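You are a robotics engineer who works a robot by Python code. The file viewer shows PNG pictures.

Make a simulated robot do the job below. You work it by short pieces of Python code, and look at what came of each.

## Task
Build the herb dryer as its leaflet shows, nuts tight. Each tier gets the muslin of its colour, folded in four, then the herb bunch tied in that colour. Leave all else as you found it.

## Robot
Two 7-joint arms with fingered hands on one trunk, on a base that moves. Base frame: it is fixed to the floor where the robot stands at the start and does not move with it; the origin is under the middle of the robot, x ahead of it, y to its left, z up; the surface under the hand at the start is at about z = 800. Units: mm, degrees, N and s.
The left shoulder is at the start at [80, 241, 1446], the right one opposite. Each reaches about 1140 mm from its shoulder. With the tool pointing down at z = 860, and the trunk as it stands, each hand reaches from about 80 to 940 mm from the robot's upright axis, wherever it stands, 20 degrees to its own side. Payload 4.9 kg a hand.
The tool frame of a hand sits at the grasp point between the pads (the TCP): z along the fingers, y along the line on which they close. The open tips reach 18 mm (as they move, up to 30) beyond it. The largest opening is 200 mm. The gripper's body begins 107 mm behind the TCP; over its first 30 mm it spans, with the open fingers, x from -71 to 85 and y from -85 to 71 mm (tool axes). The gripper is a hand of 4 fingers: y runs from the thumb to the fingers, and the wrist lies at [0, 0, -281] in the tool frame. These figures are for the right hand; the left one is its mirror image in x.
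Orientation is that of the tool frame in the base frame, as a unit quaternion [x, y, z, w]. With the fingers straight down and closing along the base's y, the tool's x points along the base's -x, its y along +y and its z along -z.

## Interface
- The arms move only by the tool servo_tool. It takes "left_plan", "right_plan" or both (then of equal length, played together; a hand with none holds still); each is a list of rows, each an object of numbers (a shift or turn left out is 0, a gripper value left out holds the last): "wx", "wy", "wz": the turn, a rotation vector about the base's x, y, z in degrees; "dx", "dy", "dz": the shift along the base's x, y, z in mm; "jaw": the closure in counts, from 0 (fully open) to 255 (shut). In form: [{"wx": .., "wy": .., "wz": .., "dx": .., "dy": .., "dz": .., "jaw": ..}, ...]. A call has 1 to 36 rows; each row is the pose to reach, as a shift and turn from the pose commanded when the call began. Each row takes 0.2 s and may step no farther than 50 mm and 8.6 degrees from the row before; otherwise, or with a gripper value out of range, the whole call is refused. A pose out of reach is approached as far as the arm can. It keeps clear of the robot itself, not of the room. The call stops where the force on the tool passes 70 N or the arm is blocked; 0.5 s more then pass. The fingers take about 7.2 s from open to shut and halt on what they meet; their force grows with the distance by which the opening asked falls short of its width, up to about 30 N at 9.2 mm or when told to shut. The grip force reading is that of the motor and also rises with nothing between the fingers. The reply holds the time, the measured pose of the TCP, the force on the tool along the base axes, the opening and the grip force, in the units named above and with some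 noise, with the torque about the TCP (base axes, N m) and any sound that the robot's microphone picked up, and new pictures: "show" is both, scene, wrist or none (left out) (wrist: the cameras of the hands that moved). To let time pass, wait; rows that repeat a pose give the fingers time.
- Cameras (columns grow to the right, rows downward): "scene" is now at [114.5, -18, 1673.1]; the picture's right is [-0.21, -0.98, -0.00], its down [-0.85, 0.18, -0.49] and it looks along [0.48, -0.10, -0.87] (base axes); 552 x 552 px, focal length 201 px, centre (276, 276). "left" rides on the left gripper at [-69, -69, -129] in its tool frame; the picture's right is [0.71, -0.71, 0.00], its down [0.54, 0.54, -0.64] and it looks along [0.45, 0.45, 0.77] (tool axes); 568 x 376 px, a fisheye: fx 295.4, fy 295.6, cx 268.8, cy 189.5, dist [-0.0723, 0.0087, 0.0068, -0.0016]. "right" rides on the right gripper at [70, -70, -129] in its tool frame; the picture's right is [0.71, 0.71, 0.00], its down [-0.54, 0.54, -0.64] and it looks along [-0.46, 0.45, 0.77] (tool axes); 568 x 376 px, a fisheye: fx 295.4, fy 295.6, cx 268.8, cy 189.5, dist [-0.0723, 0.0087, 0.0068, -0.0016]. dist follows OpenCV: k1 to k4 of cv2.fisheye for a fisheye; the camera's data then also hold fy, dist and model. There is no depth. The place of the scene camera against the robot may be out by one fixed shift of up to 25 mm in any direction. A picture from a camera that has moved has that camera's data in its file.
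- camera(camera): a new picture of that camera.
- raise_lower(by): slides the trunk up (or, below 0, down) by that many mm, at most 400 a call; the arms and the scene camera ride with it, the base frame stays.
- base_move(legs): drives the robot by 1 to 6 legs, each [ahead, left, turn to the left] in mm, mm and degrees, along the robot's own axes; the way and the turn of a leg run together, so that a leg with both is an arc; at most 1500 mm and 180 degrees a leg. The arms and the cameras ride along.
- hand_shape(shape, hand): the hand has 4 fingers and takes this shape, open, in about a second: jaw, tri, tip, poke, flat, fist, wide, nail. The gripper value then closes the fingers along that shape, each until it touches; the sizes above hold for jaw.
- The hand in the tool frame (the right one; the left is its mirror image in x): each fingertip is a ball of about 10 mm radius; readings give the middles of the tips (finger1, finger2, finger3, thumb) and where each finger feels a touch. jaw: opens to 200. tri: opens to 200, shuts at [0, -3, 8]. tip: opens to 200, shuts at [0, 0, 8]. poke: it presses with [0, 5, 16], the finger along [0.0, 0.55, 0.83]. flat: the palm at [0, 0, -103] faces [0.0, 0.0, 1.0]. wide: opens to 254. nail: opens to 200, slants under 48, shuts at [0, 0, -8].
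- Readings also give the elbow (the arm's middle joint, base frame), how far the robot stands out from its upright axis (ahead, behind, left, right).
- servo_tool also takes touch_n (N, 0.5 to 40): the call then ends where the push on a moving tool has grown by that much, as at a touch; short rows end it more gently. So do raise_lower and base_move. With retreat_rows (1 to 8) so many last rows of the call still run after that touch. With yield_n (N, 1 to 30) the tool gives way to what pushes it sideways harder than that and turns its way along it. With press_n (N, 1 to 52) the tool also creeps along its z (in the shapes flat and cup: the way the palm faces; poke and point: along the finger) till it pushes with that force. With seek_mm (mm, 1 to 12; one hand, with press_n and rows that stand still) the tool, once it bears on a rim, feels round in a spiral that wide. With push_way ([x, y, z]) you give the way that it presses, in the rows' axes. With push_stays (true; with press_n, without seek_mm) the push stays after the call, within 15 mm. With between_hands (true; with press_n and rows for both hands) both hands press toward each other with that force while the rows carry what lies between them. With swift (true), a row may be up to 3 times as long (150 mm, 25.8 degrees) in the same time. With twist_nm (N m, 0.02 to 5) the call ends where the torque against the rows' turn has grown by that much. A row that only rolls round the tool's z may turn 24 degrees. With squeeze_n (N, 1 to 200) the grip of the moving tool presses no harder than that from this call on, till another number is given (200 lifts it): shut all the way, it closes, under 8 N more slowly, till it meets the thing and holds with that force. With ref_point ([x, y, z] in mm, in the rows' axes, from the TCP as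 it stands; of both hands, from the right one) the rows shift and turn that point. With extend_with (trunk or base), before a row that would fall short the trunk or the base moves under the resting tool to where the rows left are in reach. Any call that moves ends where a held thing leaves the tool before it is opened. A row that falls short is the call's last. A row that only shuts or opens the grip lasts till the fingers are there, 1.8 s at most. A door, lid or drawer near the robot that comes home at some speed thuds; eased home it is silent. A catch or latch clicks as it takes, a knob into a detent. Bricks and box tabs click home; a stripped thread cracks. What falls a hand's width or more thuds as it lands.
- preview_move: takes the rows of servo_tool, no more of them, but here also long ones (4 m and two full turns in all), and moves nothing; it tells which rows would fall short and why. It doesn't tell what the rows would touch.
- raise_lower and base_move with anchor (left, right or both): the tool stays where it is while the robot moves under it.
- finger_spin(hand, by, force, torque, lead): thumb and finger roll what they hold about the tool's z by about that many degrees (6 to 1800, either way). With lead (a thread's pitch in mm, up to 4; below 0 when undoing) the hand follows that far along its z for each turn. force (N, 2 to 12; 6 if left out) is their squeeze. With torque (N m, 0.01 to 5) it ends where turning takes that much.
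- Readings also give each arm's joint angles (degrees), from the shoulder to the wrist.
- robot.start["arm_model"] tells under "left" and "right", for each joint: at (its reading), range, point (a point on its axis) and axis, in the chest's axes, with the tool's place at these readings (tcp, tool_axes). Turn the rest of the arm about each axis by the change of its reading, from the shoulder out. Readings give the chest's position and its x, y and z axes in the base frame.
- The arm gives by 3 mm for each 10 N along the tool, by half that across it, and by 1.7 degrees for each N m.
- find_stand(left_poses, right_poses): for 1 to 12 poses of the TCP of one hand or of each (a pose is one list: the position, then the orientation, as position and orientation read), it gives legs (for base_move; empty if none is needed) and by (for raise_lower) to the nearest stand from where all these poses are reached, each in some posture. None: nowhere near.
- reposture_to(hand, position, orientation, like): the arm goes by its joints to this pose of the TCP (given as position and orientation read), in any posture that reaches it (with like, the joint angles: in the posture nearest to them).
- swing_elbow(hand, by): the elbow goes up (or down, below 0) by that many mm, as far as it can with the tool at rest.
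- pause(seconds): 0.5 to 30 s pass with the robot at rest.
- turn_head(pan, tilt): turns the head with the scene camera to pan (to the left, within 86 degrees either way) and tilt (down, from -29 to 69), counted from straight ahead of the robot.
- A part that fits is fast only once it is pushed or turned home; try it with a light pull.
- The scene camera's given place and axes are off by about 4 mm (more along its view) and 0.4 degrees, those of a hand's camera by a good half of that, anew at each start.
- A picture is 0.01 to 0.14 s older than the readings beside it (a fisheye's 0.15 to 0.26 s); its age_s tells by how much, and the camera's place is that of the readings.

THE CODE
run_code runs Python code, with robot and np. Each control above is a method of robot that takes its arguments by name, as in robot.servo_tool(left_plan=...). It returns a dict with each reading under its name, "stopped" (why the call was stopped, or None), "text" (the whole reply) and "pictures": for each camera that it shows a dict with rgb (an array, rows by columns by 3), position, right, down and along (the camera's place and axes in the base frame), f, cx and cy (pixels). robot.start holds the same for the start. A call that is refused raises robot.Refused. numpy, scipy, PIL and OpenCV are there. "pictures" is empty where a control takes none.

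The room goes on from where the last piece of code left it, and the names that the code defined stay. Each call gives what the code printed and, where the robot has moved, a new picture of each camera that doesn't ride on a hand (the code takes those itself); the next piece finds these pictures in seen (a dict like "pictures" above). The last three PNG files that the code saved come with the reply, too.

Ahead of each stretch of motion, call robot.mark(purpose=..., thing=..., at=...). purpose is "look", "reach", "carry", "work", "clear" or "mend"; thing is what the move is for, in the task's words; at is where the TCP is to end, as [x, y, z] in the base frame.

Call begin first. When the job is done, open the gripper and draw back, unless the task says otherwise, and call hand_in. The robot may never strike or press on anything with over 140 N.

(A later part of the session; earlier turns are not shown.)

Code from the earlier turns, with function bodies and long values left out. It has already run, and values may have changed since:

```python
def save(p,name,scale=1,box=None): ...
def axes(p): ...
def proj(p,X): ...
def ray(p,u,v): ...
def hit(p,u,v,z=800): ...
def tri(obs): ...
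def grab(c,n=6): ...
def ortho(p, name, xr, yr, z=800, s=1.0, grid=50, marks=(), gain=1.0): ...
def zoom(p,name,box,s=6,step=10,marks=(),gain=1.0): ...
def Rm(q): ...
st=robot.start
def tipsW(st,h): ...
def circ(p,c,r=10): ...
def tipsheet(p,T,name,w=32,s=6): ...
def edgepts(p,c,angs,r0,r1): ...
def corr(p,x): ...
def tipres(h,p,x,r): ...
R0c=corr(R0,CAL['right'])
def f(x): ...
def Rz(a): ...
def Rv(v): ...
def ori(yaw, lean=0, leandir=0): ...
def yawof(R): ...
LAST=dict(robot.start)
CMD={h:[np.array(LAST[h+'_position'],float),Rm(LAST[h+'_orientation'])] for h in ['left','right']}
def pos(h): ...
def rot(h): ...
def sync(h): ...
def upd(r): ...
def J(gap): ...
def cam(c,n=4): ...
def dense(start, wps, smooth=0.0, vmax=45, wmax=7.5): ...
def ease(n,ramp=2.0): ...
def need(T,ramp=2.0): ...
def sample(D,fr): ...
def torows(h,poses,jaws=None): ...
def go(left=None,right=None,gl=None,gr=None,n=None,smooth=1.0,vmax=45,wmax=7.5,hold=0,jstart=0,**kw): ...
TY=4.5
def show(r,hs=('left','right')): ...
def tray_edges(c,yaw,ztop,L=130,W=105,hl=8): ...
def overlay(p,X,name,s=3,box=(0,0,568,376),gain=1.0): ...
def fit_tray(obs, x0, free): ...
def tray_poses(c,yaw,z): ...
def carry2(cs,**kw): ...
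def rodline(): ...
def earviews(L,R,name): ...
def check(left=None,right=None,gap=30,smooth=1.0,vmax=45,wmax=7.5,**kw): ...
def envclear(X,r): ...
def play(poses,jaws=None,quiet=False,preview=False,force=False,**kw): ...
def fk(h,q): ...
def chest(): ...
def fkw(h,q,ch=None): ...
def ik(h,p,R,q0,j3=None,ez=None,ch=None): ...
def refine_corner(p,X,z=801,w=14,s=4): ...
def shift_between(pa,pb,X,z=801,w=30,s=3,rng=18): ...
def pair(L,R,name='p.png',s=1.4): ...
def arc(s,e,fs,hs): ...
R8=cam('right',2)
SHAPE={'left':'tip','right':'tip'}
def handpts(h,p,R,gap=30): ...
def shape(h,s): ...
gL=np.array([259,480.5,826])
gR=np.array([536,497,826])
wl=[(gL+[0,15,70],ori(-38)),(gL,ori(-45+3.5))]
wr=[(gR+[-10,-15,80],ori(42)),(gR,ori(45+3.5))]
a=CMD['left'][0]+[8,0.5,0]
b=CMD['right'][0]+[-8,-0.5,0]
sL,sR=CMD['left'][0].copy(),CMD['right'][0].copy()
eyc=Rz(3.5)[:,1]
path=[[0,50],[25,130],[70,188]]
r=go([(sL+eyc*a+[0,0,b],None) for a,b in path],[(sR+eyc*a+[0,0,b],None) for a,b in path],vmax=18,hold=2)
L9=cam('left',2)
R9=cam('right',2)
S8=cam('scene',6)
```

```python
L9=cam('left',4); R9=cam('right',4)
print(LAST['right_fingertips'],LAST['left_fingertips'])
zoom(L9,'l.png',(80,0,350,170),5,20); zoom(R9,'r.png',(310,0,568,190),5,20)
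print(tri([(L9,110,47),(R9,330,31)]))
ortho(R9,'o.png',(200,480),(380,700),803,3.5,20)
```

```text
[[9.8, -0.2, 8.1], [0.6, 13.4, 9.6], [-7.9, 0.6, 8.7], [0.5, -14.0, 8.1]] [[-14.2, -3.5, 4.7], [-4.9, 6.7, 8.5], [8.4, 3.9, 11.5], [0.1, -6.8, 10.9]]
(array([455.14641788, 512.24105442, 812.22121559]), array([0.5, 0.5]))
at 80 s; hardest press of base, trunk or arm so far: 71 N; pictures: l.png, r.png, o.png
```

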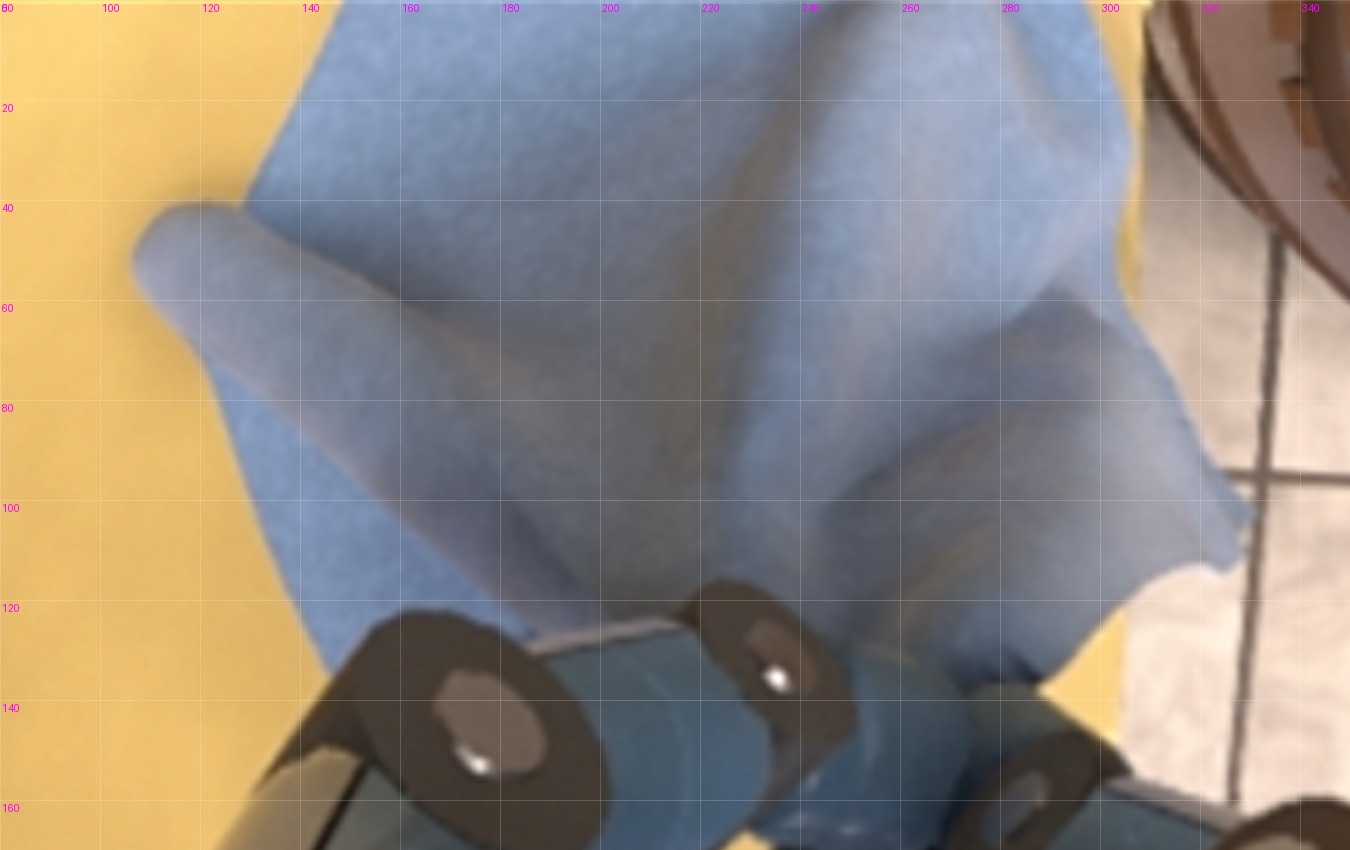

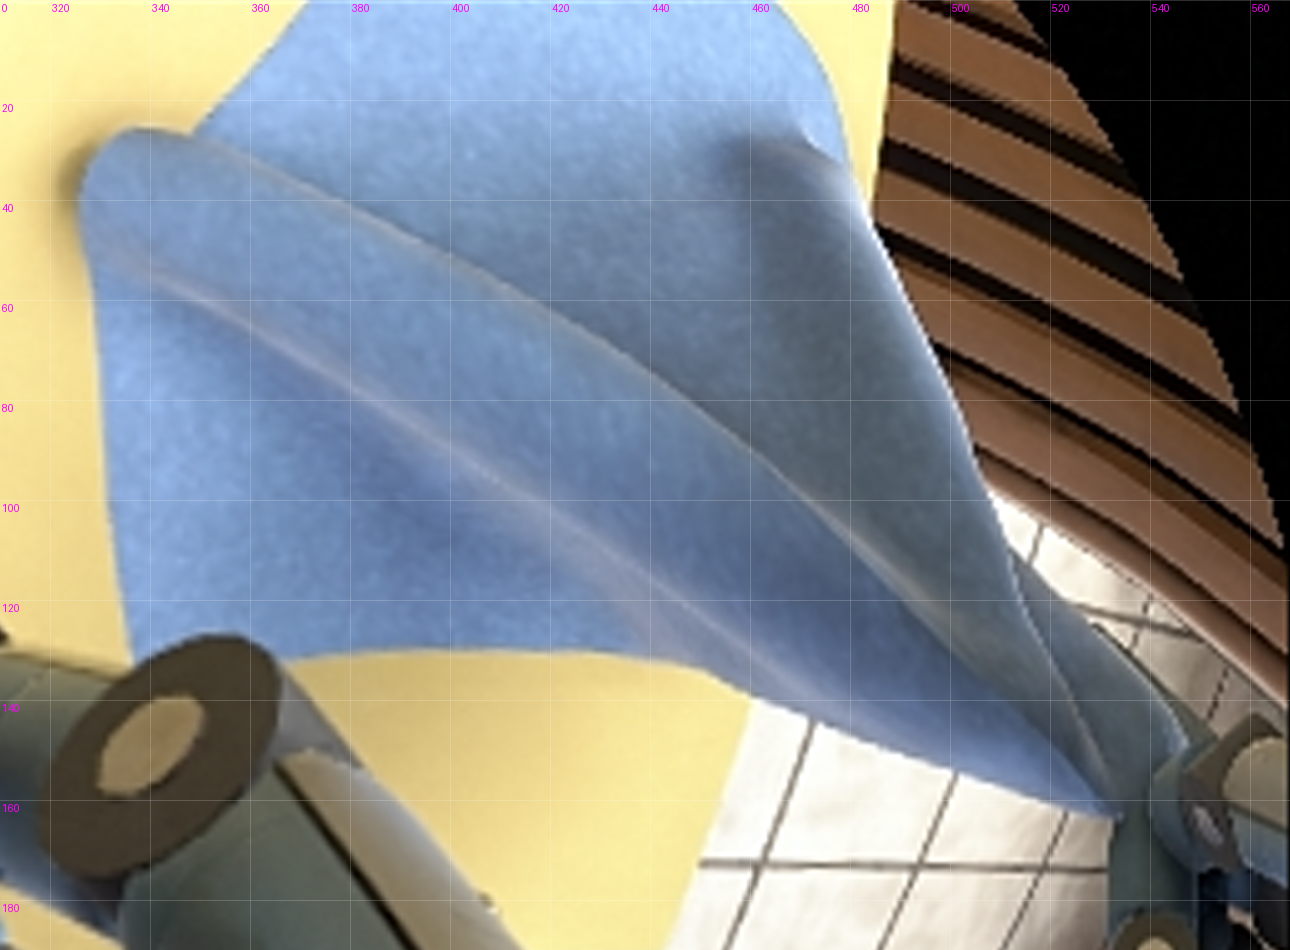

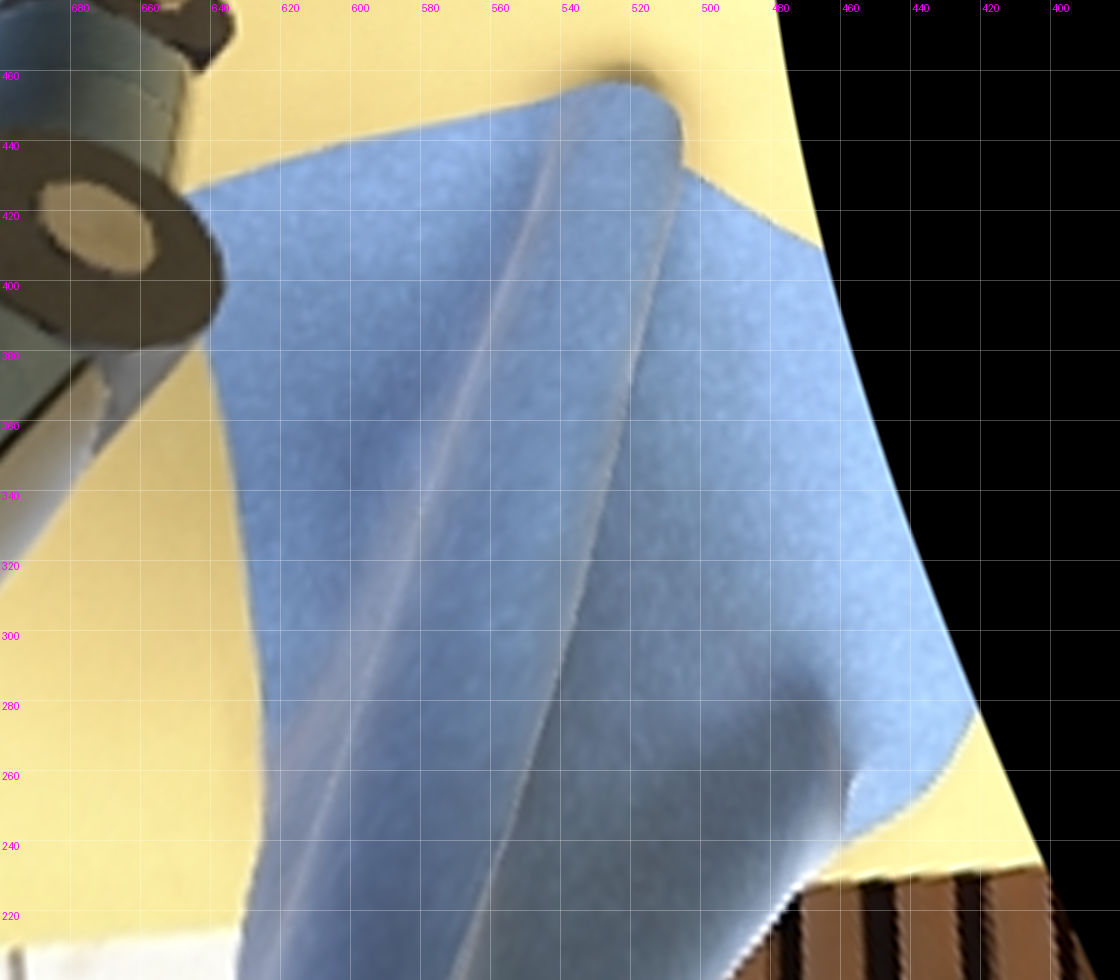

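```python
def toolray(p,u,v,pp,R):
    return R.T@(p['position']-pp),R.T@ray(p,u,v)
def onplane(p,u,v,pp,R,ax,val):
    o,d=toolray(p,u,v,pp,R); return (o+d*(val-o[ax])/d[ax]).round(1)
pp,RR=pos('right'),rot('right')
# right camera, closed jaw: thumb discs face +x, finger1 discs face -y
for nm,uv in dict(mid=((1060-795)/1.4+0,0),).items(): pass
for nm,uv in dict(th_knuckle=(168.5,145),th_distal=(227,137),).items(): print(nm,onplane(R9,*uv,pp,RR,0,11))
for nm,uv in dict(f1_knuckle=(340,148.5),f1_distal=(296,134)).items(): print(nm,onplane(R9,*uv,pp,RR,1,-11))
R_=Rm(st['right_orientation']); p_=np.array(st['right_position'])
print('open knuckle',onplane(R0c,72,92,p_,R_,0,11),onplane(R0c,97,42,p_,R_,0,11))
print('disc edge',onplane(R9,318,160,pp,RR,1,-11),onplane(R9,366,135,pp,RR,1,-11))
# how close may the hands stand?
for dist in(180,165,150,135):
  for yl,yr in[(-135,-45),(45,45),(180,0),(0,0)]:
    wl=[([400,450+dist/2+100,1000],ori(yl/2-20)),([400,450+dist/2+100,1000],ori(yl)),([400,450+dist/2,1000],ori(yl))]; wr=[([450,200,1000],ori(20)),([400,200,1000],ori(yr)),([400,450-dist/2,1000],ori(yr))]
    print(dist,yl,yr,end=' '); go(wl,wr,preview=True,smooth=0)
```

```text
th_knuckle [ 11.  -53.9 -46.2]
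th_distal [ 11.  -31.8 -14.8]
f1_knuckle [ 50.1 -11.  -45.3]
f1_distal [ 33.4 -11.  -14.5]
open knuckle [ 11.  -91.9 -56. ] [  11.  -105.7  -20.1]
disc edge [ 40.7 -11.  -42.6] [ 60.5 -11.  -48.2]
180 -135 -45 every row is in reach
180 45 45 every row is in reach
180 180 0 left hand would fall short: row 26, 27, 28, 29, 30, 31, 32, 33, 34 (row 26: joint 3, 7 at its end (1 is at the shoulder); short by 1.0 mm and 54.0 degrees; another posture of the arm reaches the last pose; with extend_with the robot looks for a place from which the rows are in reach)
180 0 0 every row is in reach
165 -135 -45 every row is in reach
165 45 45 every row is in reach
165 180 0 left hand would fall short: row 26, 27, 28, 29, 30, 31, 32, 33, 34 (row 26: joint 3, 7 at its end (1 is at the shoulder); short by 2.0 mm and 51.0 degrees; another posture of the arm reaches the last pose; with extend_with the robot looks for a place from which the rows are in reach)
165 0 0 every row is in reach
150 -135 -45 every row is in reach
150 45 45 every row is in reach
150 180 0 left hand would fall short: row 26, 27, 28, 29, 30, 31, 32, 33, 34 (row 26: joint 3, 7 at its end (1 is at the shoulder); short by 2.0 mm and 51.0 degrees; another posture of the arm reaches the last pose; with extend_with the robot looks for a place from which the rows are in reach)
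150 0 0 every row is in reach
135 -135 -45 every row is in reach
135 45 45 every row is in reach
135 180 0 left hand would fall short: row 26, 27, 28, 29, 30, 31, 32, 33, 34 (row 26: joint 3, 7 at its end (1 is at the shoulder); short by 3.0 mm and 49.0 degrees; another posture of the arm reaches the last pose; with extend_with the robot looks for a place from which the rows are in reach)
135 0 0 every row is in reach
at 80 s; hardest press of base, trunk or arm so far: 71 N; pictures: scene
```

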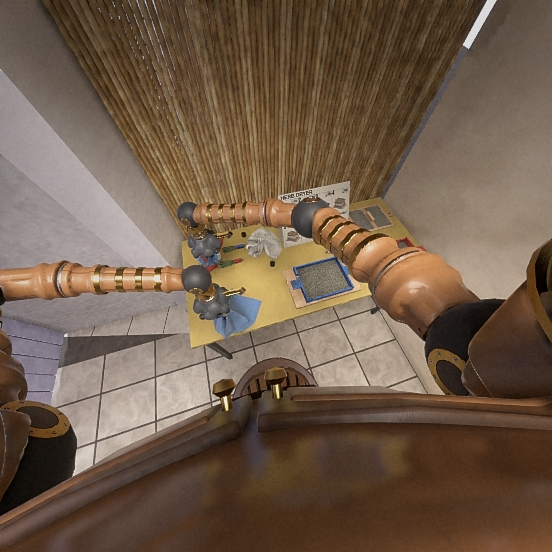

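```python
def handpts(h,p,R,gap=30):
    m=1 if h=='right' else -1; g=gap/2+10
    ch=lambda a,b,ra,rb,n=5:[(*(np.array(a)+(np.array(b)-np.array(a))*t),ra+(rb-ra)*t) for t in np.linspace(0,1,n)]
    k=52+0.2*gap; j=32+0.37*gap
    pin=[(50,-108,18),(k,-46-0.05*gap,12),(j,-15-0.025*gap,11),(g,8,10.5)]
    spare=[(50,-108,18),(108,-68,12),(131,-37,11),(145,-12,10.5)]
    spare2=[(50,-108,18),(102,-63,12),(122,-29,11),(133,-3,10.5)]
    A=[]
    for s in (1,-1):
        for a,b in zip(pin[:-1],pin[1:]): A+=ch((0,s*a[0],a[1]),(0,s*b[0],b[1]),a[2],b[2])
        for F in ([pin] if SHAPE[h]=='jaw' else [spare]+([spare2] if gap<15 else [])):
            for a,b in zip(F[:-1],F[1:]): A+=ch((s*a[0],0,a[1]),(s*b[0],0,b[1]),a[2],b[2])
    A+=[(45*np.cos(t),45*np.sin(t),-133,28) for t in np.arange(8)*np.pi/4]
    A+=[(0,0,-160,55),(0,0,-205,45),(0,0,-281,52)]+ch((m*73,-73,-135),(m*30,-30,-215),20,15)
    A=np.array(A,float); return A[:,:3]@R.T+p,A[:,3]
print('far right corner',hit(S8,170+732/8,220+648/8,801))
ortho(S8,'o.png',(180,520),(340,720),801,3,20)
ortho(L9,'l.png',(300,500),(400,700),803,4,20)
```

```text
far right corner [359.75530398 375.74351949 801.        ]
at 80 s; hardest press of base, trunk or arm so far: 71 N; pictures: o.png, l.png
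```

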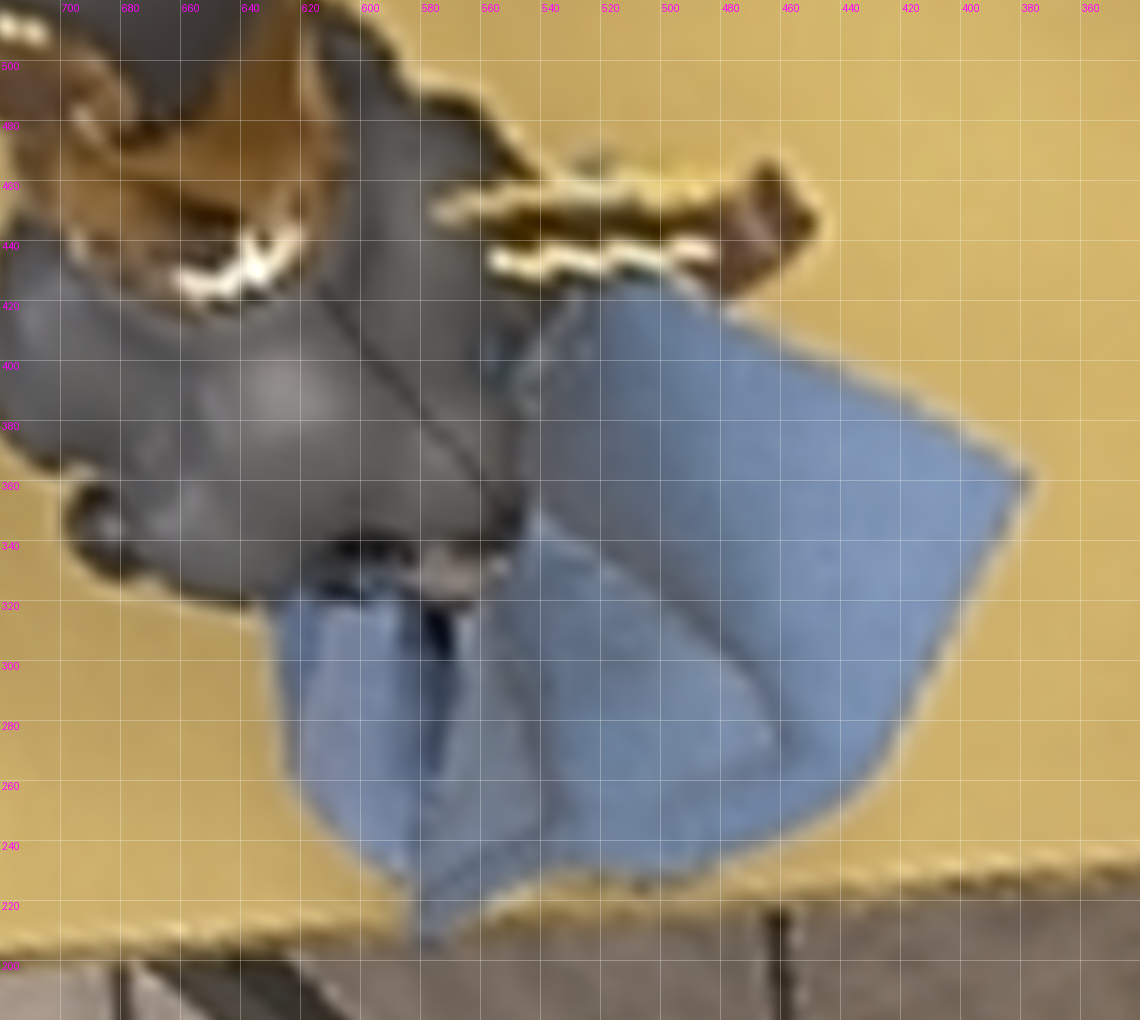

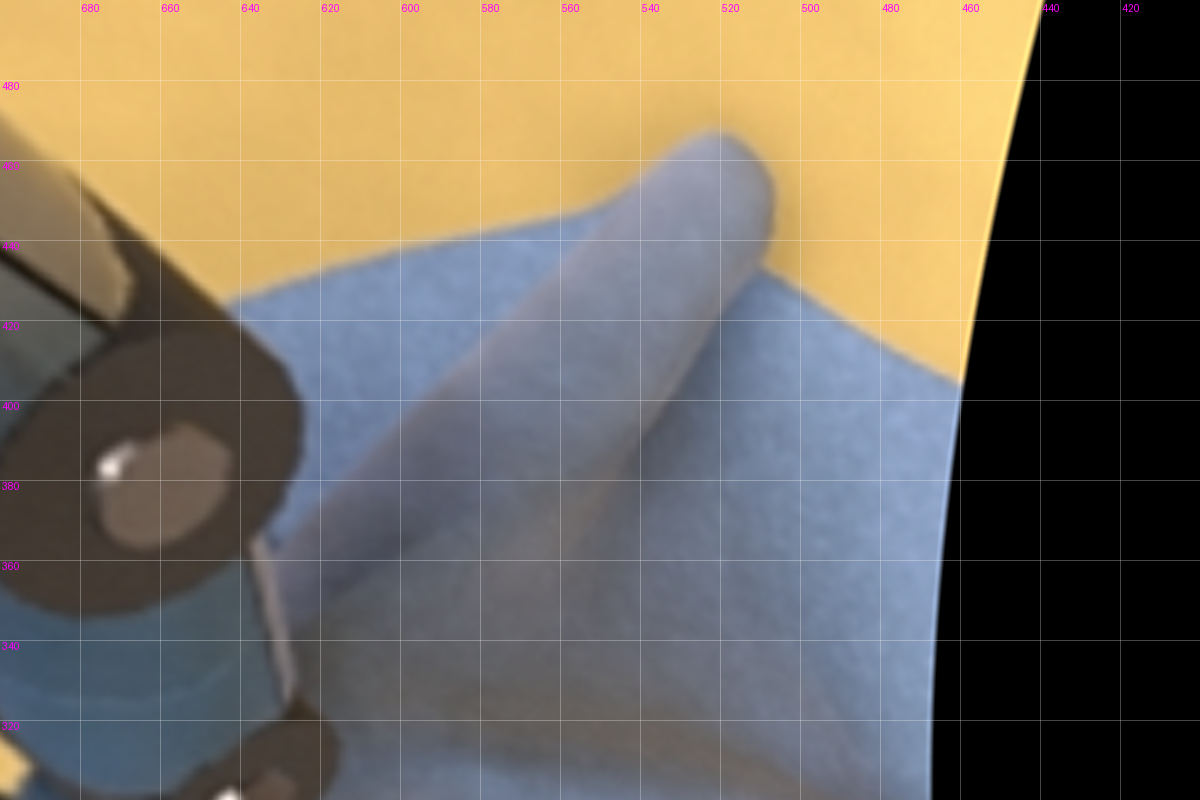

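```python
robot.mark(purpose='mend',thing='blue muslin',at=[425,516,823])
shape('right','tip')
wl=[([218,548,925],None),([190,545,846],None)]
wr=[([490,530,960],ori(15)),([455,505,900],ori(-12))]
check(wl,wr,gap=34)
r=go(wl,wr,gr=34,vmax=16,hold=2)
L9=cam('left',3); R9=cam('right',3); pair(L9,R9)
ortho(R9,'r.png',(300,500),(400,660),803,4,20)
ortho(L9,'l.png',(200,500),(340,700),803,3,20)
```

```text
clearance {'hands': (57, 34)}
t 84.8 stopped: None base [-153.2, 399.0, -0.6] chest z 1564.8
  left [190.1, 544.2, 843.1] yaw -41.4 z [-0.006  0.002 -1.   ] F [-0.8, 1.4, -0.6] gap 0.0 gf 16.2 elb [203.0, 905.0, 1326.0] J [48, 62, -143, 117, -144, 66, -35]
  right [454.1, 504.3, 897.1] yaw -12.0 z [ 0.001 -0.006 -1.   ] F [1.7, 0.1, -0.1] gap 34.1 gf 1.4 elb [274.0, 143.0, 1285.0] J [9, 51, -92, 74, 52, -79, -9]
at 85 s; hardest press of base, trunk or arm so far: 71 N; pictures: scene, p.png, r.png, l.png
```

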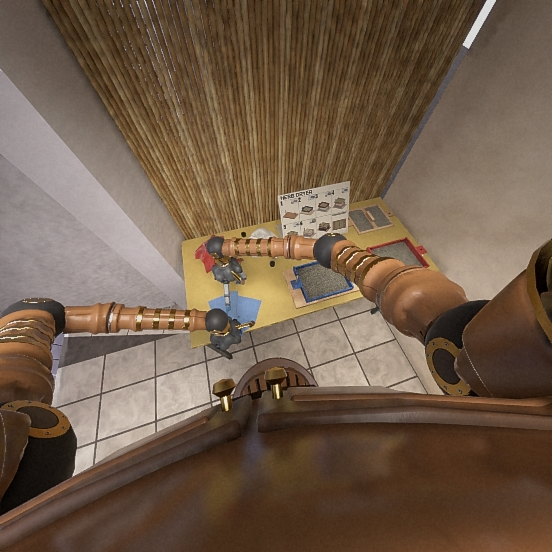

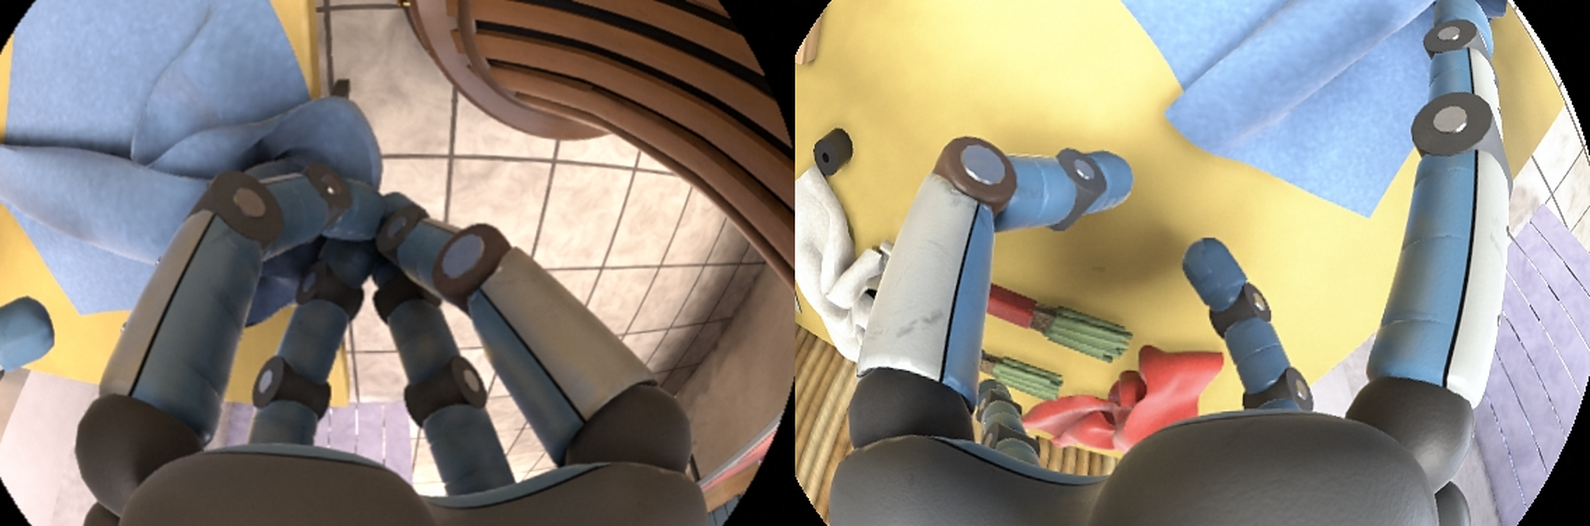

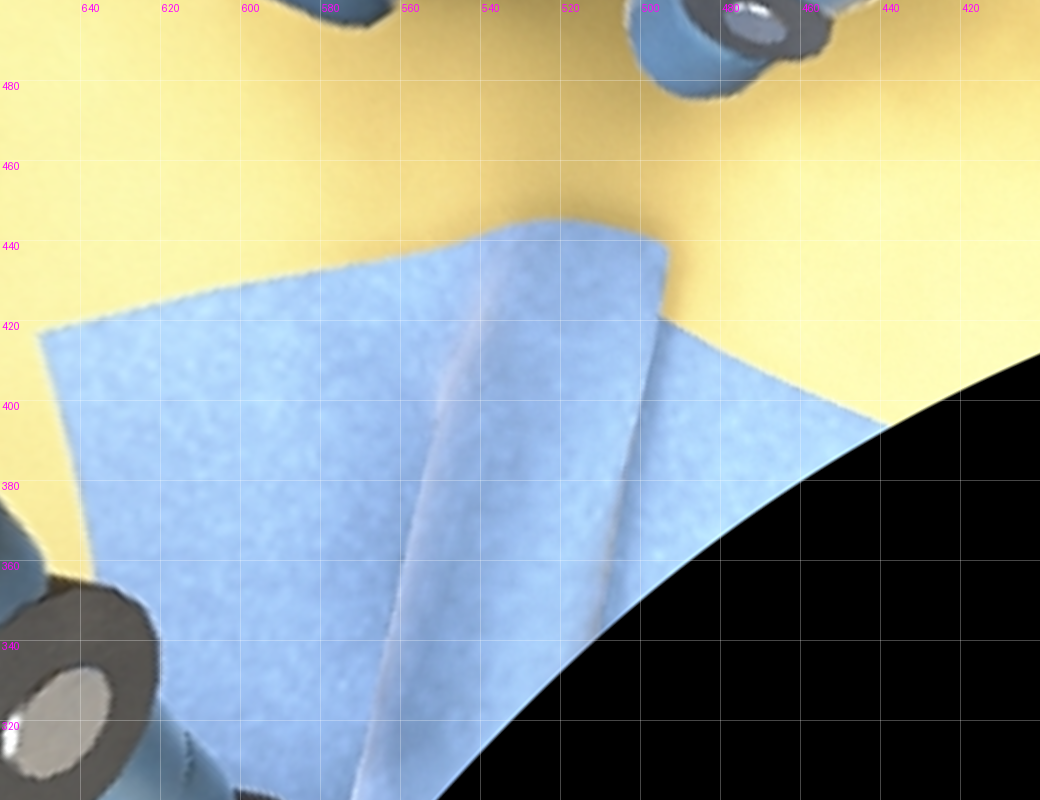

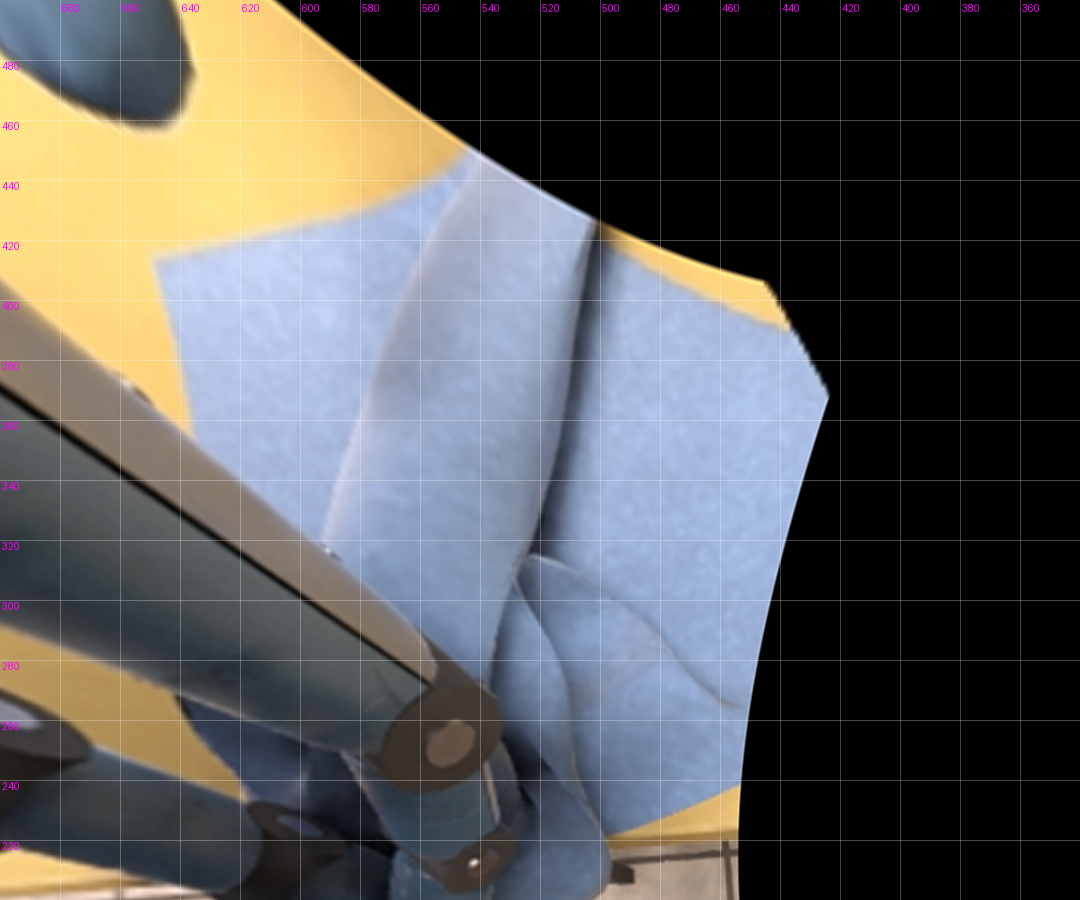

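```python
robot.mark(purpose='mend',thing='blue muslin',at=[409,612,823])
wl=[([250,548,848],None)]; wr=[([440,440,910],ori(-20))]
check(wl,wr,gap=34); go(wl,wr,vmax=20,quiet=True)
go([(CMD['left'][0],None)],gl=30,n=1,hold=1,quiet=True)
wl=[([250,552,900],None),([330,640,930],ori(-10))]; wr=[([400,410,900],ori(-27))]
check(wl,wr,gap=34); go(wl,wr,hold=1)
shape('left','tip')
L9=cam('left',3); R9=cam('right',3); pair(L9,R9)
S8=cam('scene',6); ortho(S8,'o.png',(180,520),(340,720),801,3,20)
ortho(L9,'l.png',(200,500),(500,720),801,3,20)
```

```text
clearance {'hands': (0, 39)}
clearance {'hands': (0, 0)}
t 89.9 stopped: None base [-153.2, 399.0, -0.6] chest z 1565.7
  left [330.2, 639.5, 927.0] yaw -10.0 z [ 0.004  0.002 -1.   ] F [-3.0, 1.7, -1.1] gap 30.4 gf 0.1 elb [172.0, 977.0, 1394.0] J [59, 71, -128, 115, -127, 67, -29]
  right [399.3, 409.0, 897.9] yaw -26.8 z [ 0.002 -0.007 -1.   ] F [1.4, 0.6, -1.1] gap 34.5 gf 0.1 elb [219.0, 40.0, 1249.0] J [29, 46, -100, 92, 45, -85, 6]
at 91 s; hardest press of base, trunk or arm so far: 71 N; pictures: scene, p.png, o.png, l.png
```

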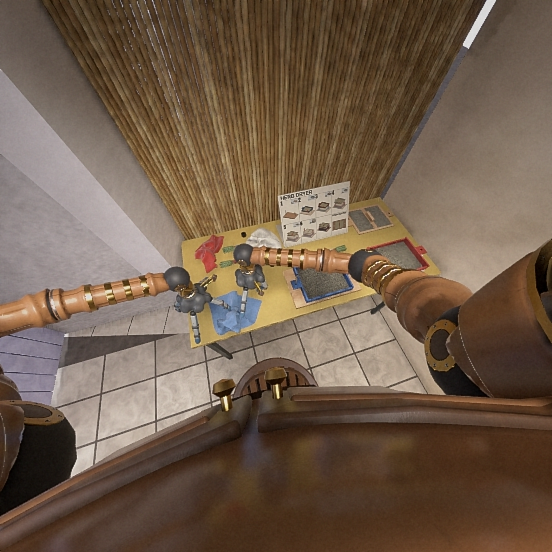

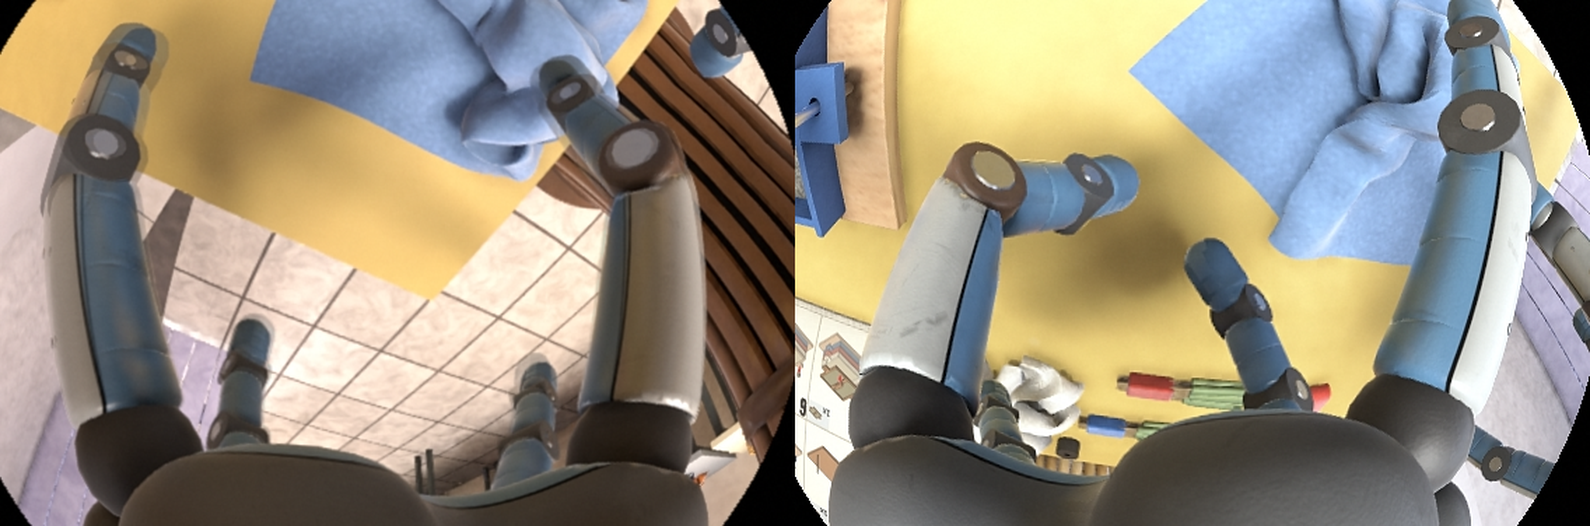

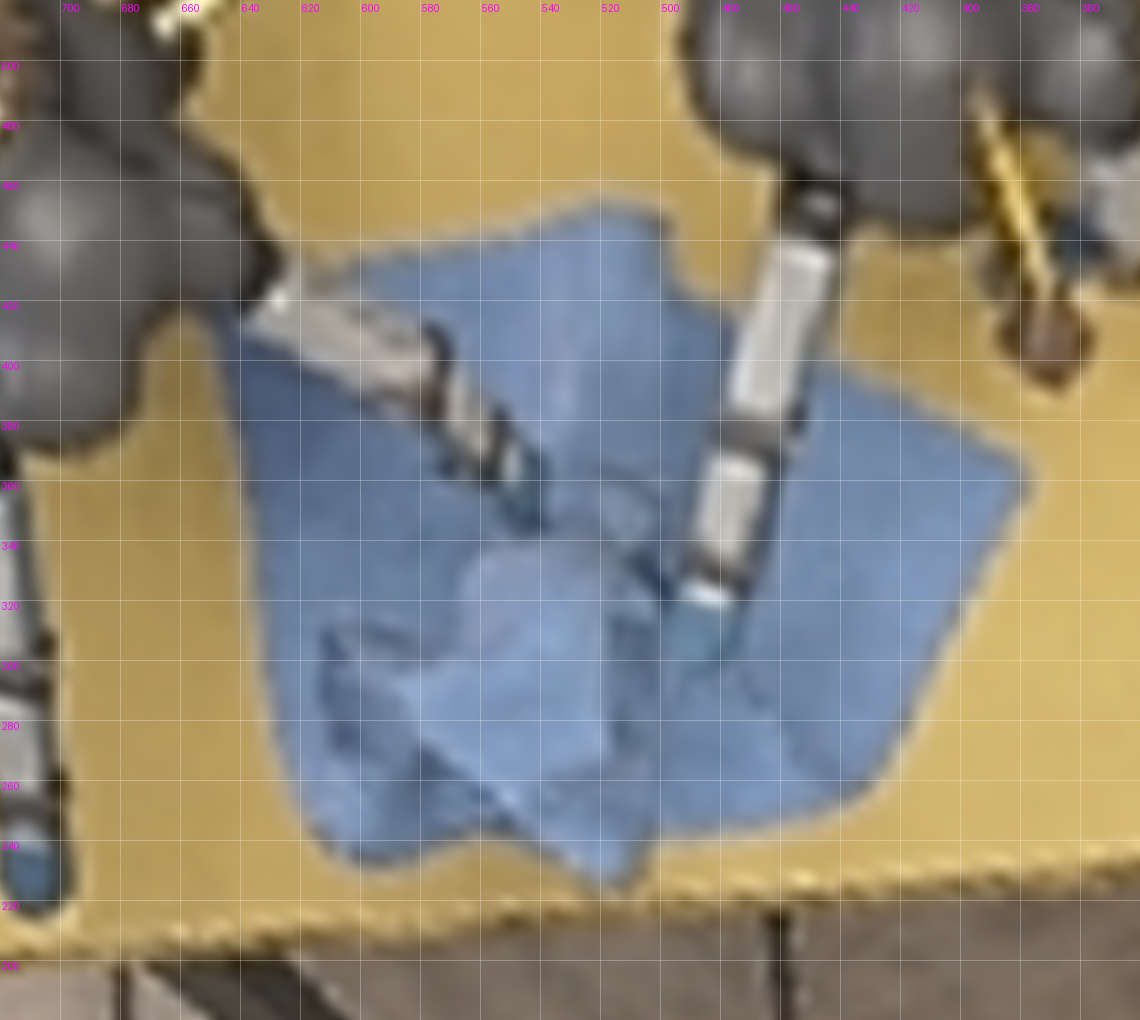

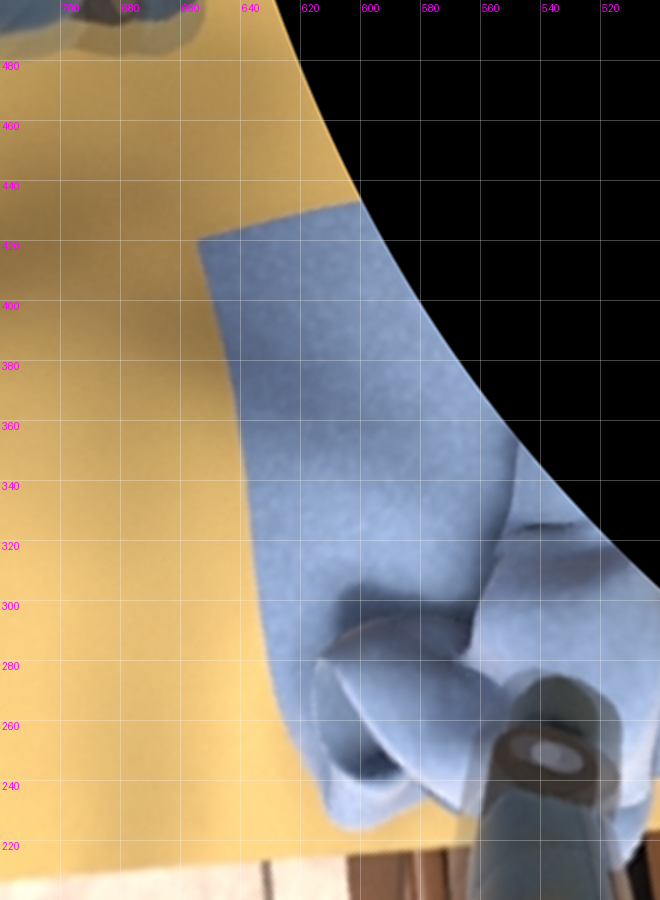

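```python
_check=check
def check(left=None,right=None,gap=30,smooth=1.0,vmax=45,wmax=7.5,minh=6,**kw):
    D={h:dense(CMD[h],w,smooth,vmax,wmax) for h,w in [('left',left),('right',right)] if w is not None}
    fr=np.r_[0,ease(40)]; ps={h:(sample(D[h],fr) if h in D else [CMD[h]]*41) for h in('left','right')}
    best={}; gp=gap if isinstance(gap,dict) else {'left':gap,'right':gap}
    for i in range(41):
        (A,ra),(B,rb)=[handpts(h,*ps[h][i],gp[h]) for h in('left','right')]
        d={'hands':(np.linalg.norm(A[:,None]-B[None],axis=2)-ra[:,None]-rb[None]).min()}
        for h,X,r in(('left',A,ra),('right',B,rb)):
            if h in D: d.update({h[0].upper()+k:v for k,v in envclear(X,r).items()})
        for k,v in d.items():
            if k not in best or v<best[k][0]: best[k]=(round(float(v)),i)
    print('clearance',{k:v for k,v in best.items() if v[0]<40 or k=='hands'})
    if best['hands'][0]<minh: raise RuntimeError('hands too close')
    return best
def pinch(left=None,right=None,press=4,squeeze=14,n=4):
    # left/right: shift of the hand while the fingers shut
    hs=[h for h,s in(('left',left),('right',right)) if s is not None]; sh={'left':left,'right':right}
    go(**{h:[(CMD[h][0]-[0,0,2.5],None)] for h in hs},n=3,press_n=press,quiet=True)
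    r=go(**{h:[(CMD[h][0]+np.array(sh[h],float),None)] for h in hs},gl=0 if left is not None else None,gr=0 if right is not None else None,n=n,hold=3,press_n=press,squeeze_n=squeeze)
    return r
gL=np.array([412.6,615.7,824]); gR=np.array([363.2,413,824])
wl=[(gL+[-10,8,70],ori(12)),(gL,ori(14))]; wr=[(gR+[5,0,45],ori(-27)),(gR,ori(-27))]
check(wl,wr,gap=40)
go(wl[:1],wr[:1],gl=31,gr=31,n=13,quiet=True)
go(wl[1:],wr[1:],vmax=18,quiet=True)
pinch([0,-3,0],[1,3,0])
L9=cam('left',2); R9=cam('right',2); pair(L9,R9)
```

```text
clearance {'hands': (60, 1)}
t 99.9 stopped: None base [-153.2, 399.0, -0.6] chest z 1565.7
  left [412.6, 612.6, 821.5] yaw 13.8 z [ 0.001  0.008 -1.   ] F [-1.3, 1.9, 3.5] gap 0.0 gf 13.7 elb [194.0, 899.0, 1311.0] J [50, 58, -122, 90, -127, 64, -17]
  right [362.9, 414.7, 822.9] yaw -26.8 z [ 0.001 -0.002 -1.   ] F [1.8, -1.1, 4.7] gap 0.0 gf 14.2 elb [190.0, 53.0, 1220.0] J [29, 41, -104, 87, 40, -78, 6]
at 100 s; hardest press of base, trunk or arm so far: 71 N; pictures: scene, p.png
```

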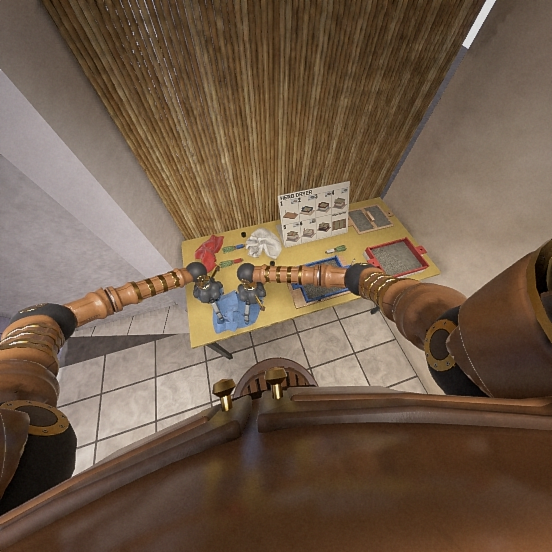

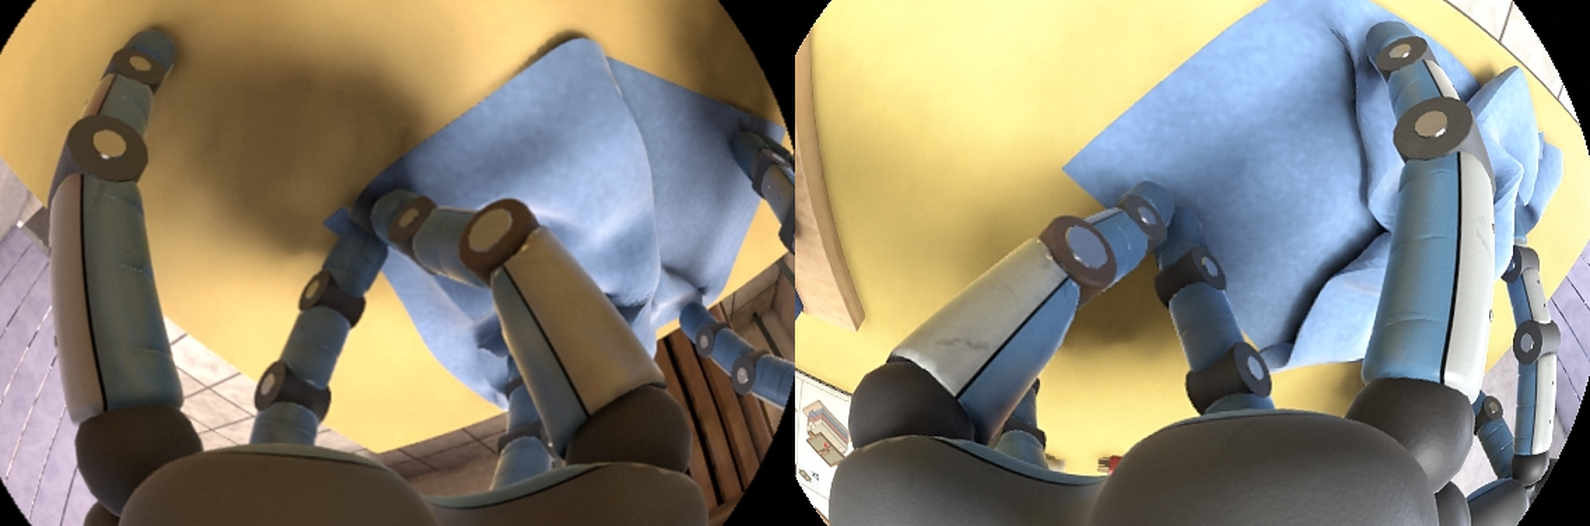

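```python
robot.mark(purpose='mend',thing='blue muslin',at=[363,413,819])
go(right=[(np.array([363.2,413.5,825.]),None)],gr=33,n=2,hold=3,quiet=True)
r=go(right=[(np.array([363.2,413.5,820.]),None)],n=3,press_n=8)
print(r['right_fingertips'])
r=go(right=[(CMD['right'][0]+[1,3,0],None)],gr=0,n=4,hold=3,press_n=7,squeeze_n=14)
print(r['right_fingertips'])
L9=cam('left',2); R9=cam('right',2); pair(L9,R9)
```

```text
t 102.9 stopped: None base [-153.2, 399.0, -0.6] chest z 1565.9
  right [364.1, 413.7, 818.9] yaw -26.8 z [-0.001 -0.004 -1.   ] F [0.7, -0.6, 15.2] gap 34.2 gf 0.0 elb [189.0, 55.0, 1219.0] J [29, 40, -104, 86, 40, -78, 5]
[[145.4, 0.3, -13.4], [0.4, 25.4, 6.6], [-146.1, 0.2, -13.5], [-0.6, -25.2, 6.2]]
t 106.1 stopped: None base [-153.2, 399.0, -0.6] chest z 1565.7
  right [364.7, 417.0, 819.4] yaw -26.8 z [-0.    -0.002 -1.   ] F [0.4, -2.3, 6.5] gap 1.3 gf 13.9 elb [190.0, 57.0, 1219.0] J [28, 40, -103, 86, 40, -78, 5]
[[116.1, 0.3, 6.3], [-0.3, 14.3, 8.3], [-115.7, -0.4, 6.3], [0.0, -5.1, 8.2]]
at 106 s; hardest press of base, trunk or arm so far: 71 N; pictures: scene, p.png
```

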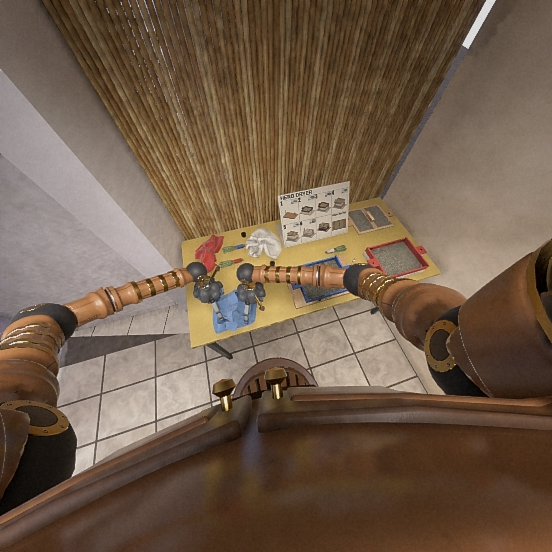

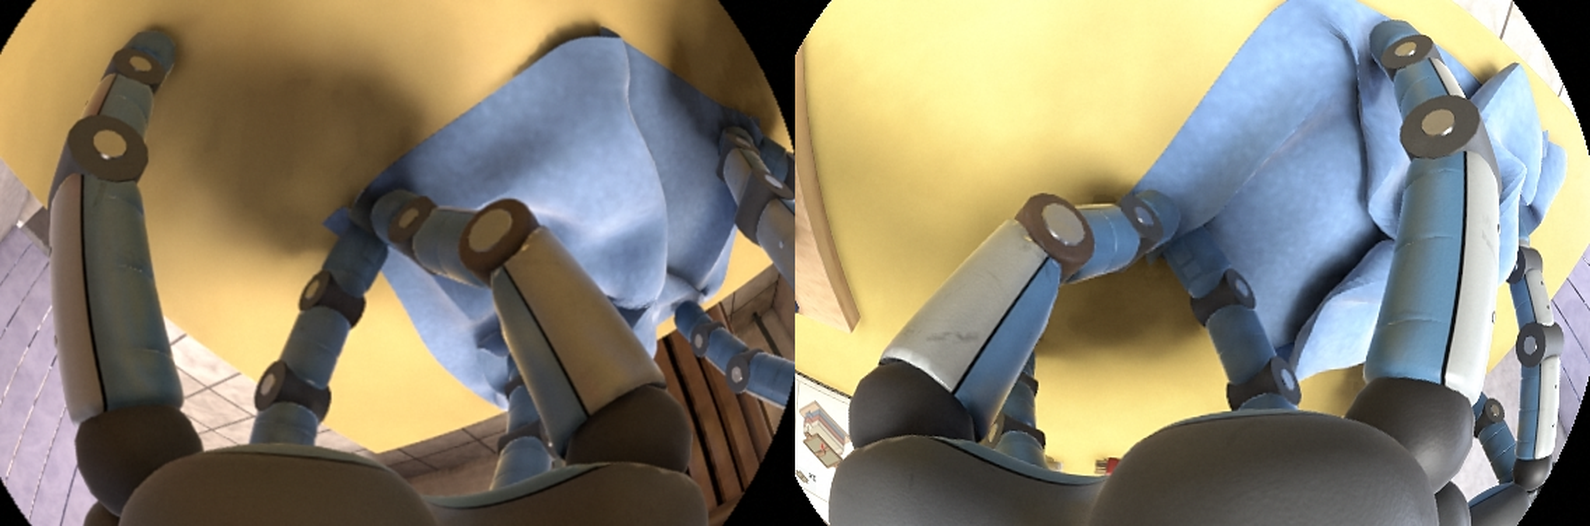

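```python
robot.mark(purpose='work',thing='blue muslin',at=[215,622,1100])
def two(c,d,z,yaw=TY):
    e=Rz(yaw)[:,1]; c=np.array([c[0],c[1],z],float); return c+e*d/2,c-e*d/2
a1,b1=two([375,508],225,900,0); a2,b2=two([310,490],275,1060); a3,b3=two([240,478],286,1108)
wl=[(a1,ori(12)),(a2,ori(6)),(a3,ori(TY))]; wr=[(b1,ori(-15)),(b2,ori(0)),(b3,ori(TY))]
check(wl,wr,gap=0); r=go(wl,wr,vmax=22,hold=3)
L9=cam('left',2); R9=cam('right',2); pair(L9,R9)
S8=cam('scene',4); zoom(S8,'s.png',(170,240,330,370),7,0)
```

```text
clearance {'hands': (60, 0)}
t 110.4 stopped: None base [-153.2, 399.0, -0.6] chest z 1565.8
  left [229.5, 619.4, 1107.2] yaw 4.7 z [ 0.006 -0.006 -1.   ] F [-0.6, -3.7, 0.1] gap 0.0 gf 13.6 elb [138.0, 1022.0, 1452.0] J [67, 78, -119, 144, -121, 84, -2]
  right [250.6, 336.1, 1105.6] yaw 4.4 z [-0.004  0.002 -1.   ] F [0.9, 4.8, -1.3] gap 1.1 gf 13.7 elb [235.0, -78.0, 1346.0] J [42, 62, -106, 135, 59, -99, -1]
at 111 s; hardest press of base, trunk or arm so far: 71 N; pictures: scene, p.png, s.png
```

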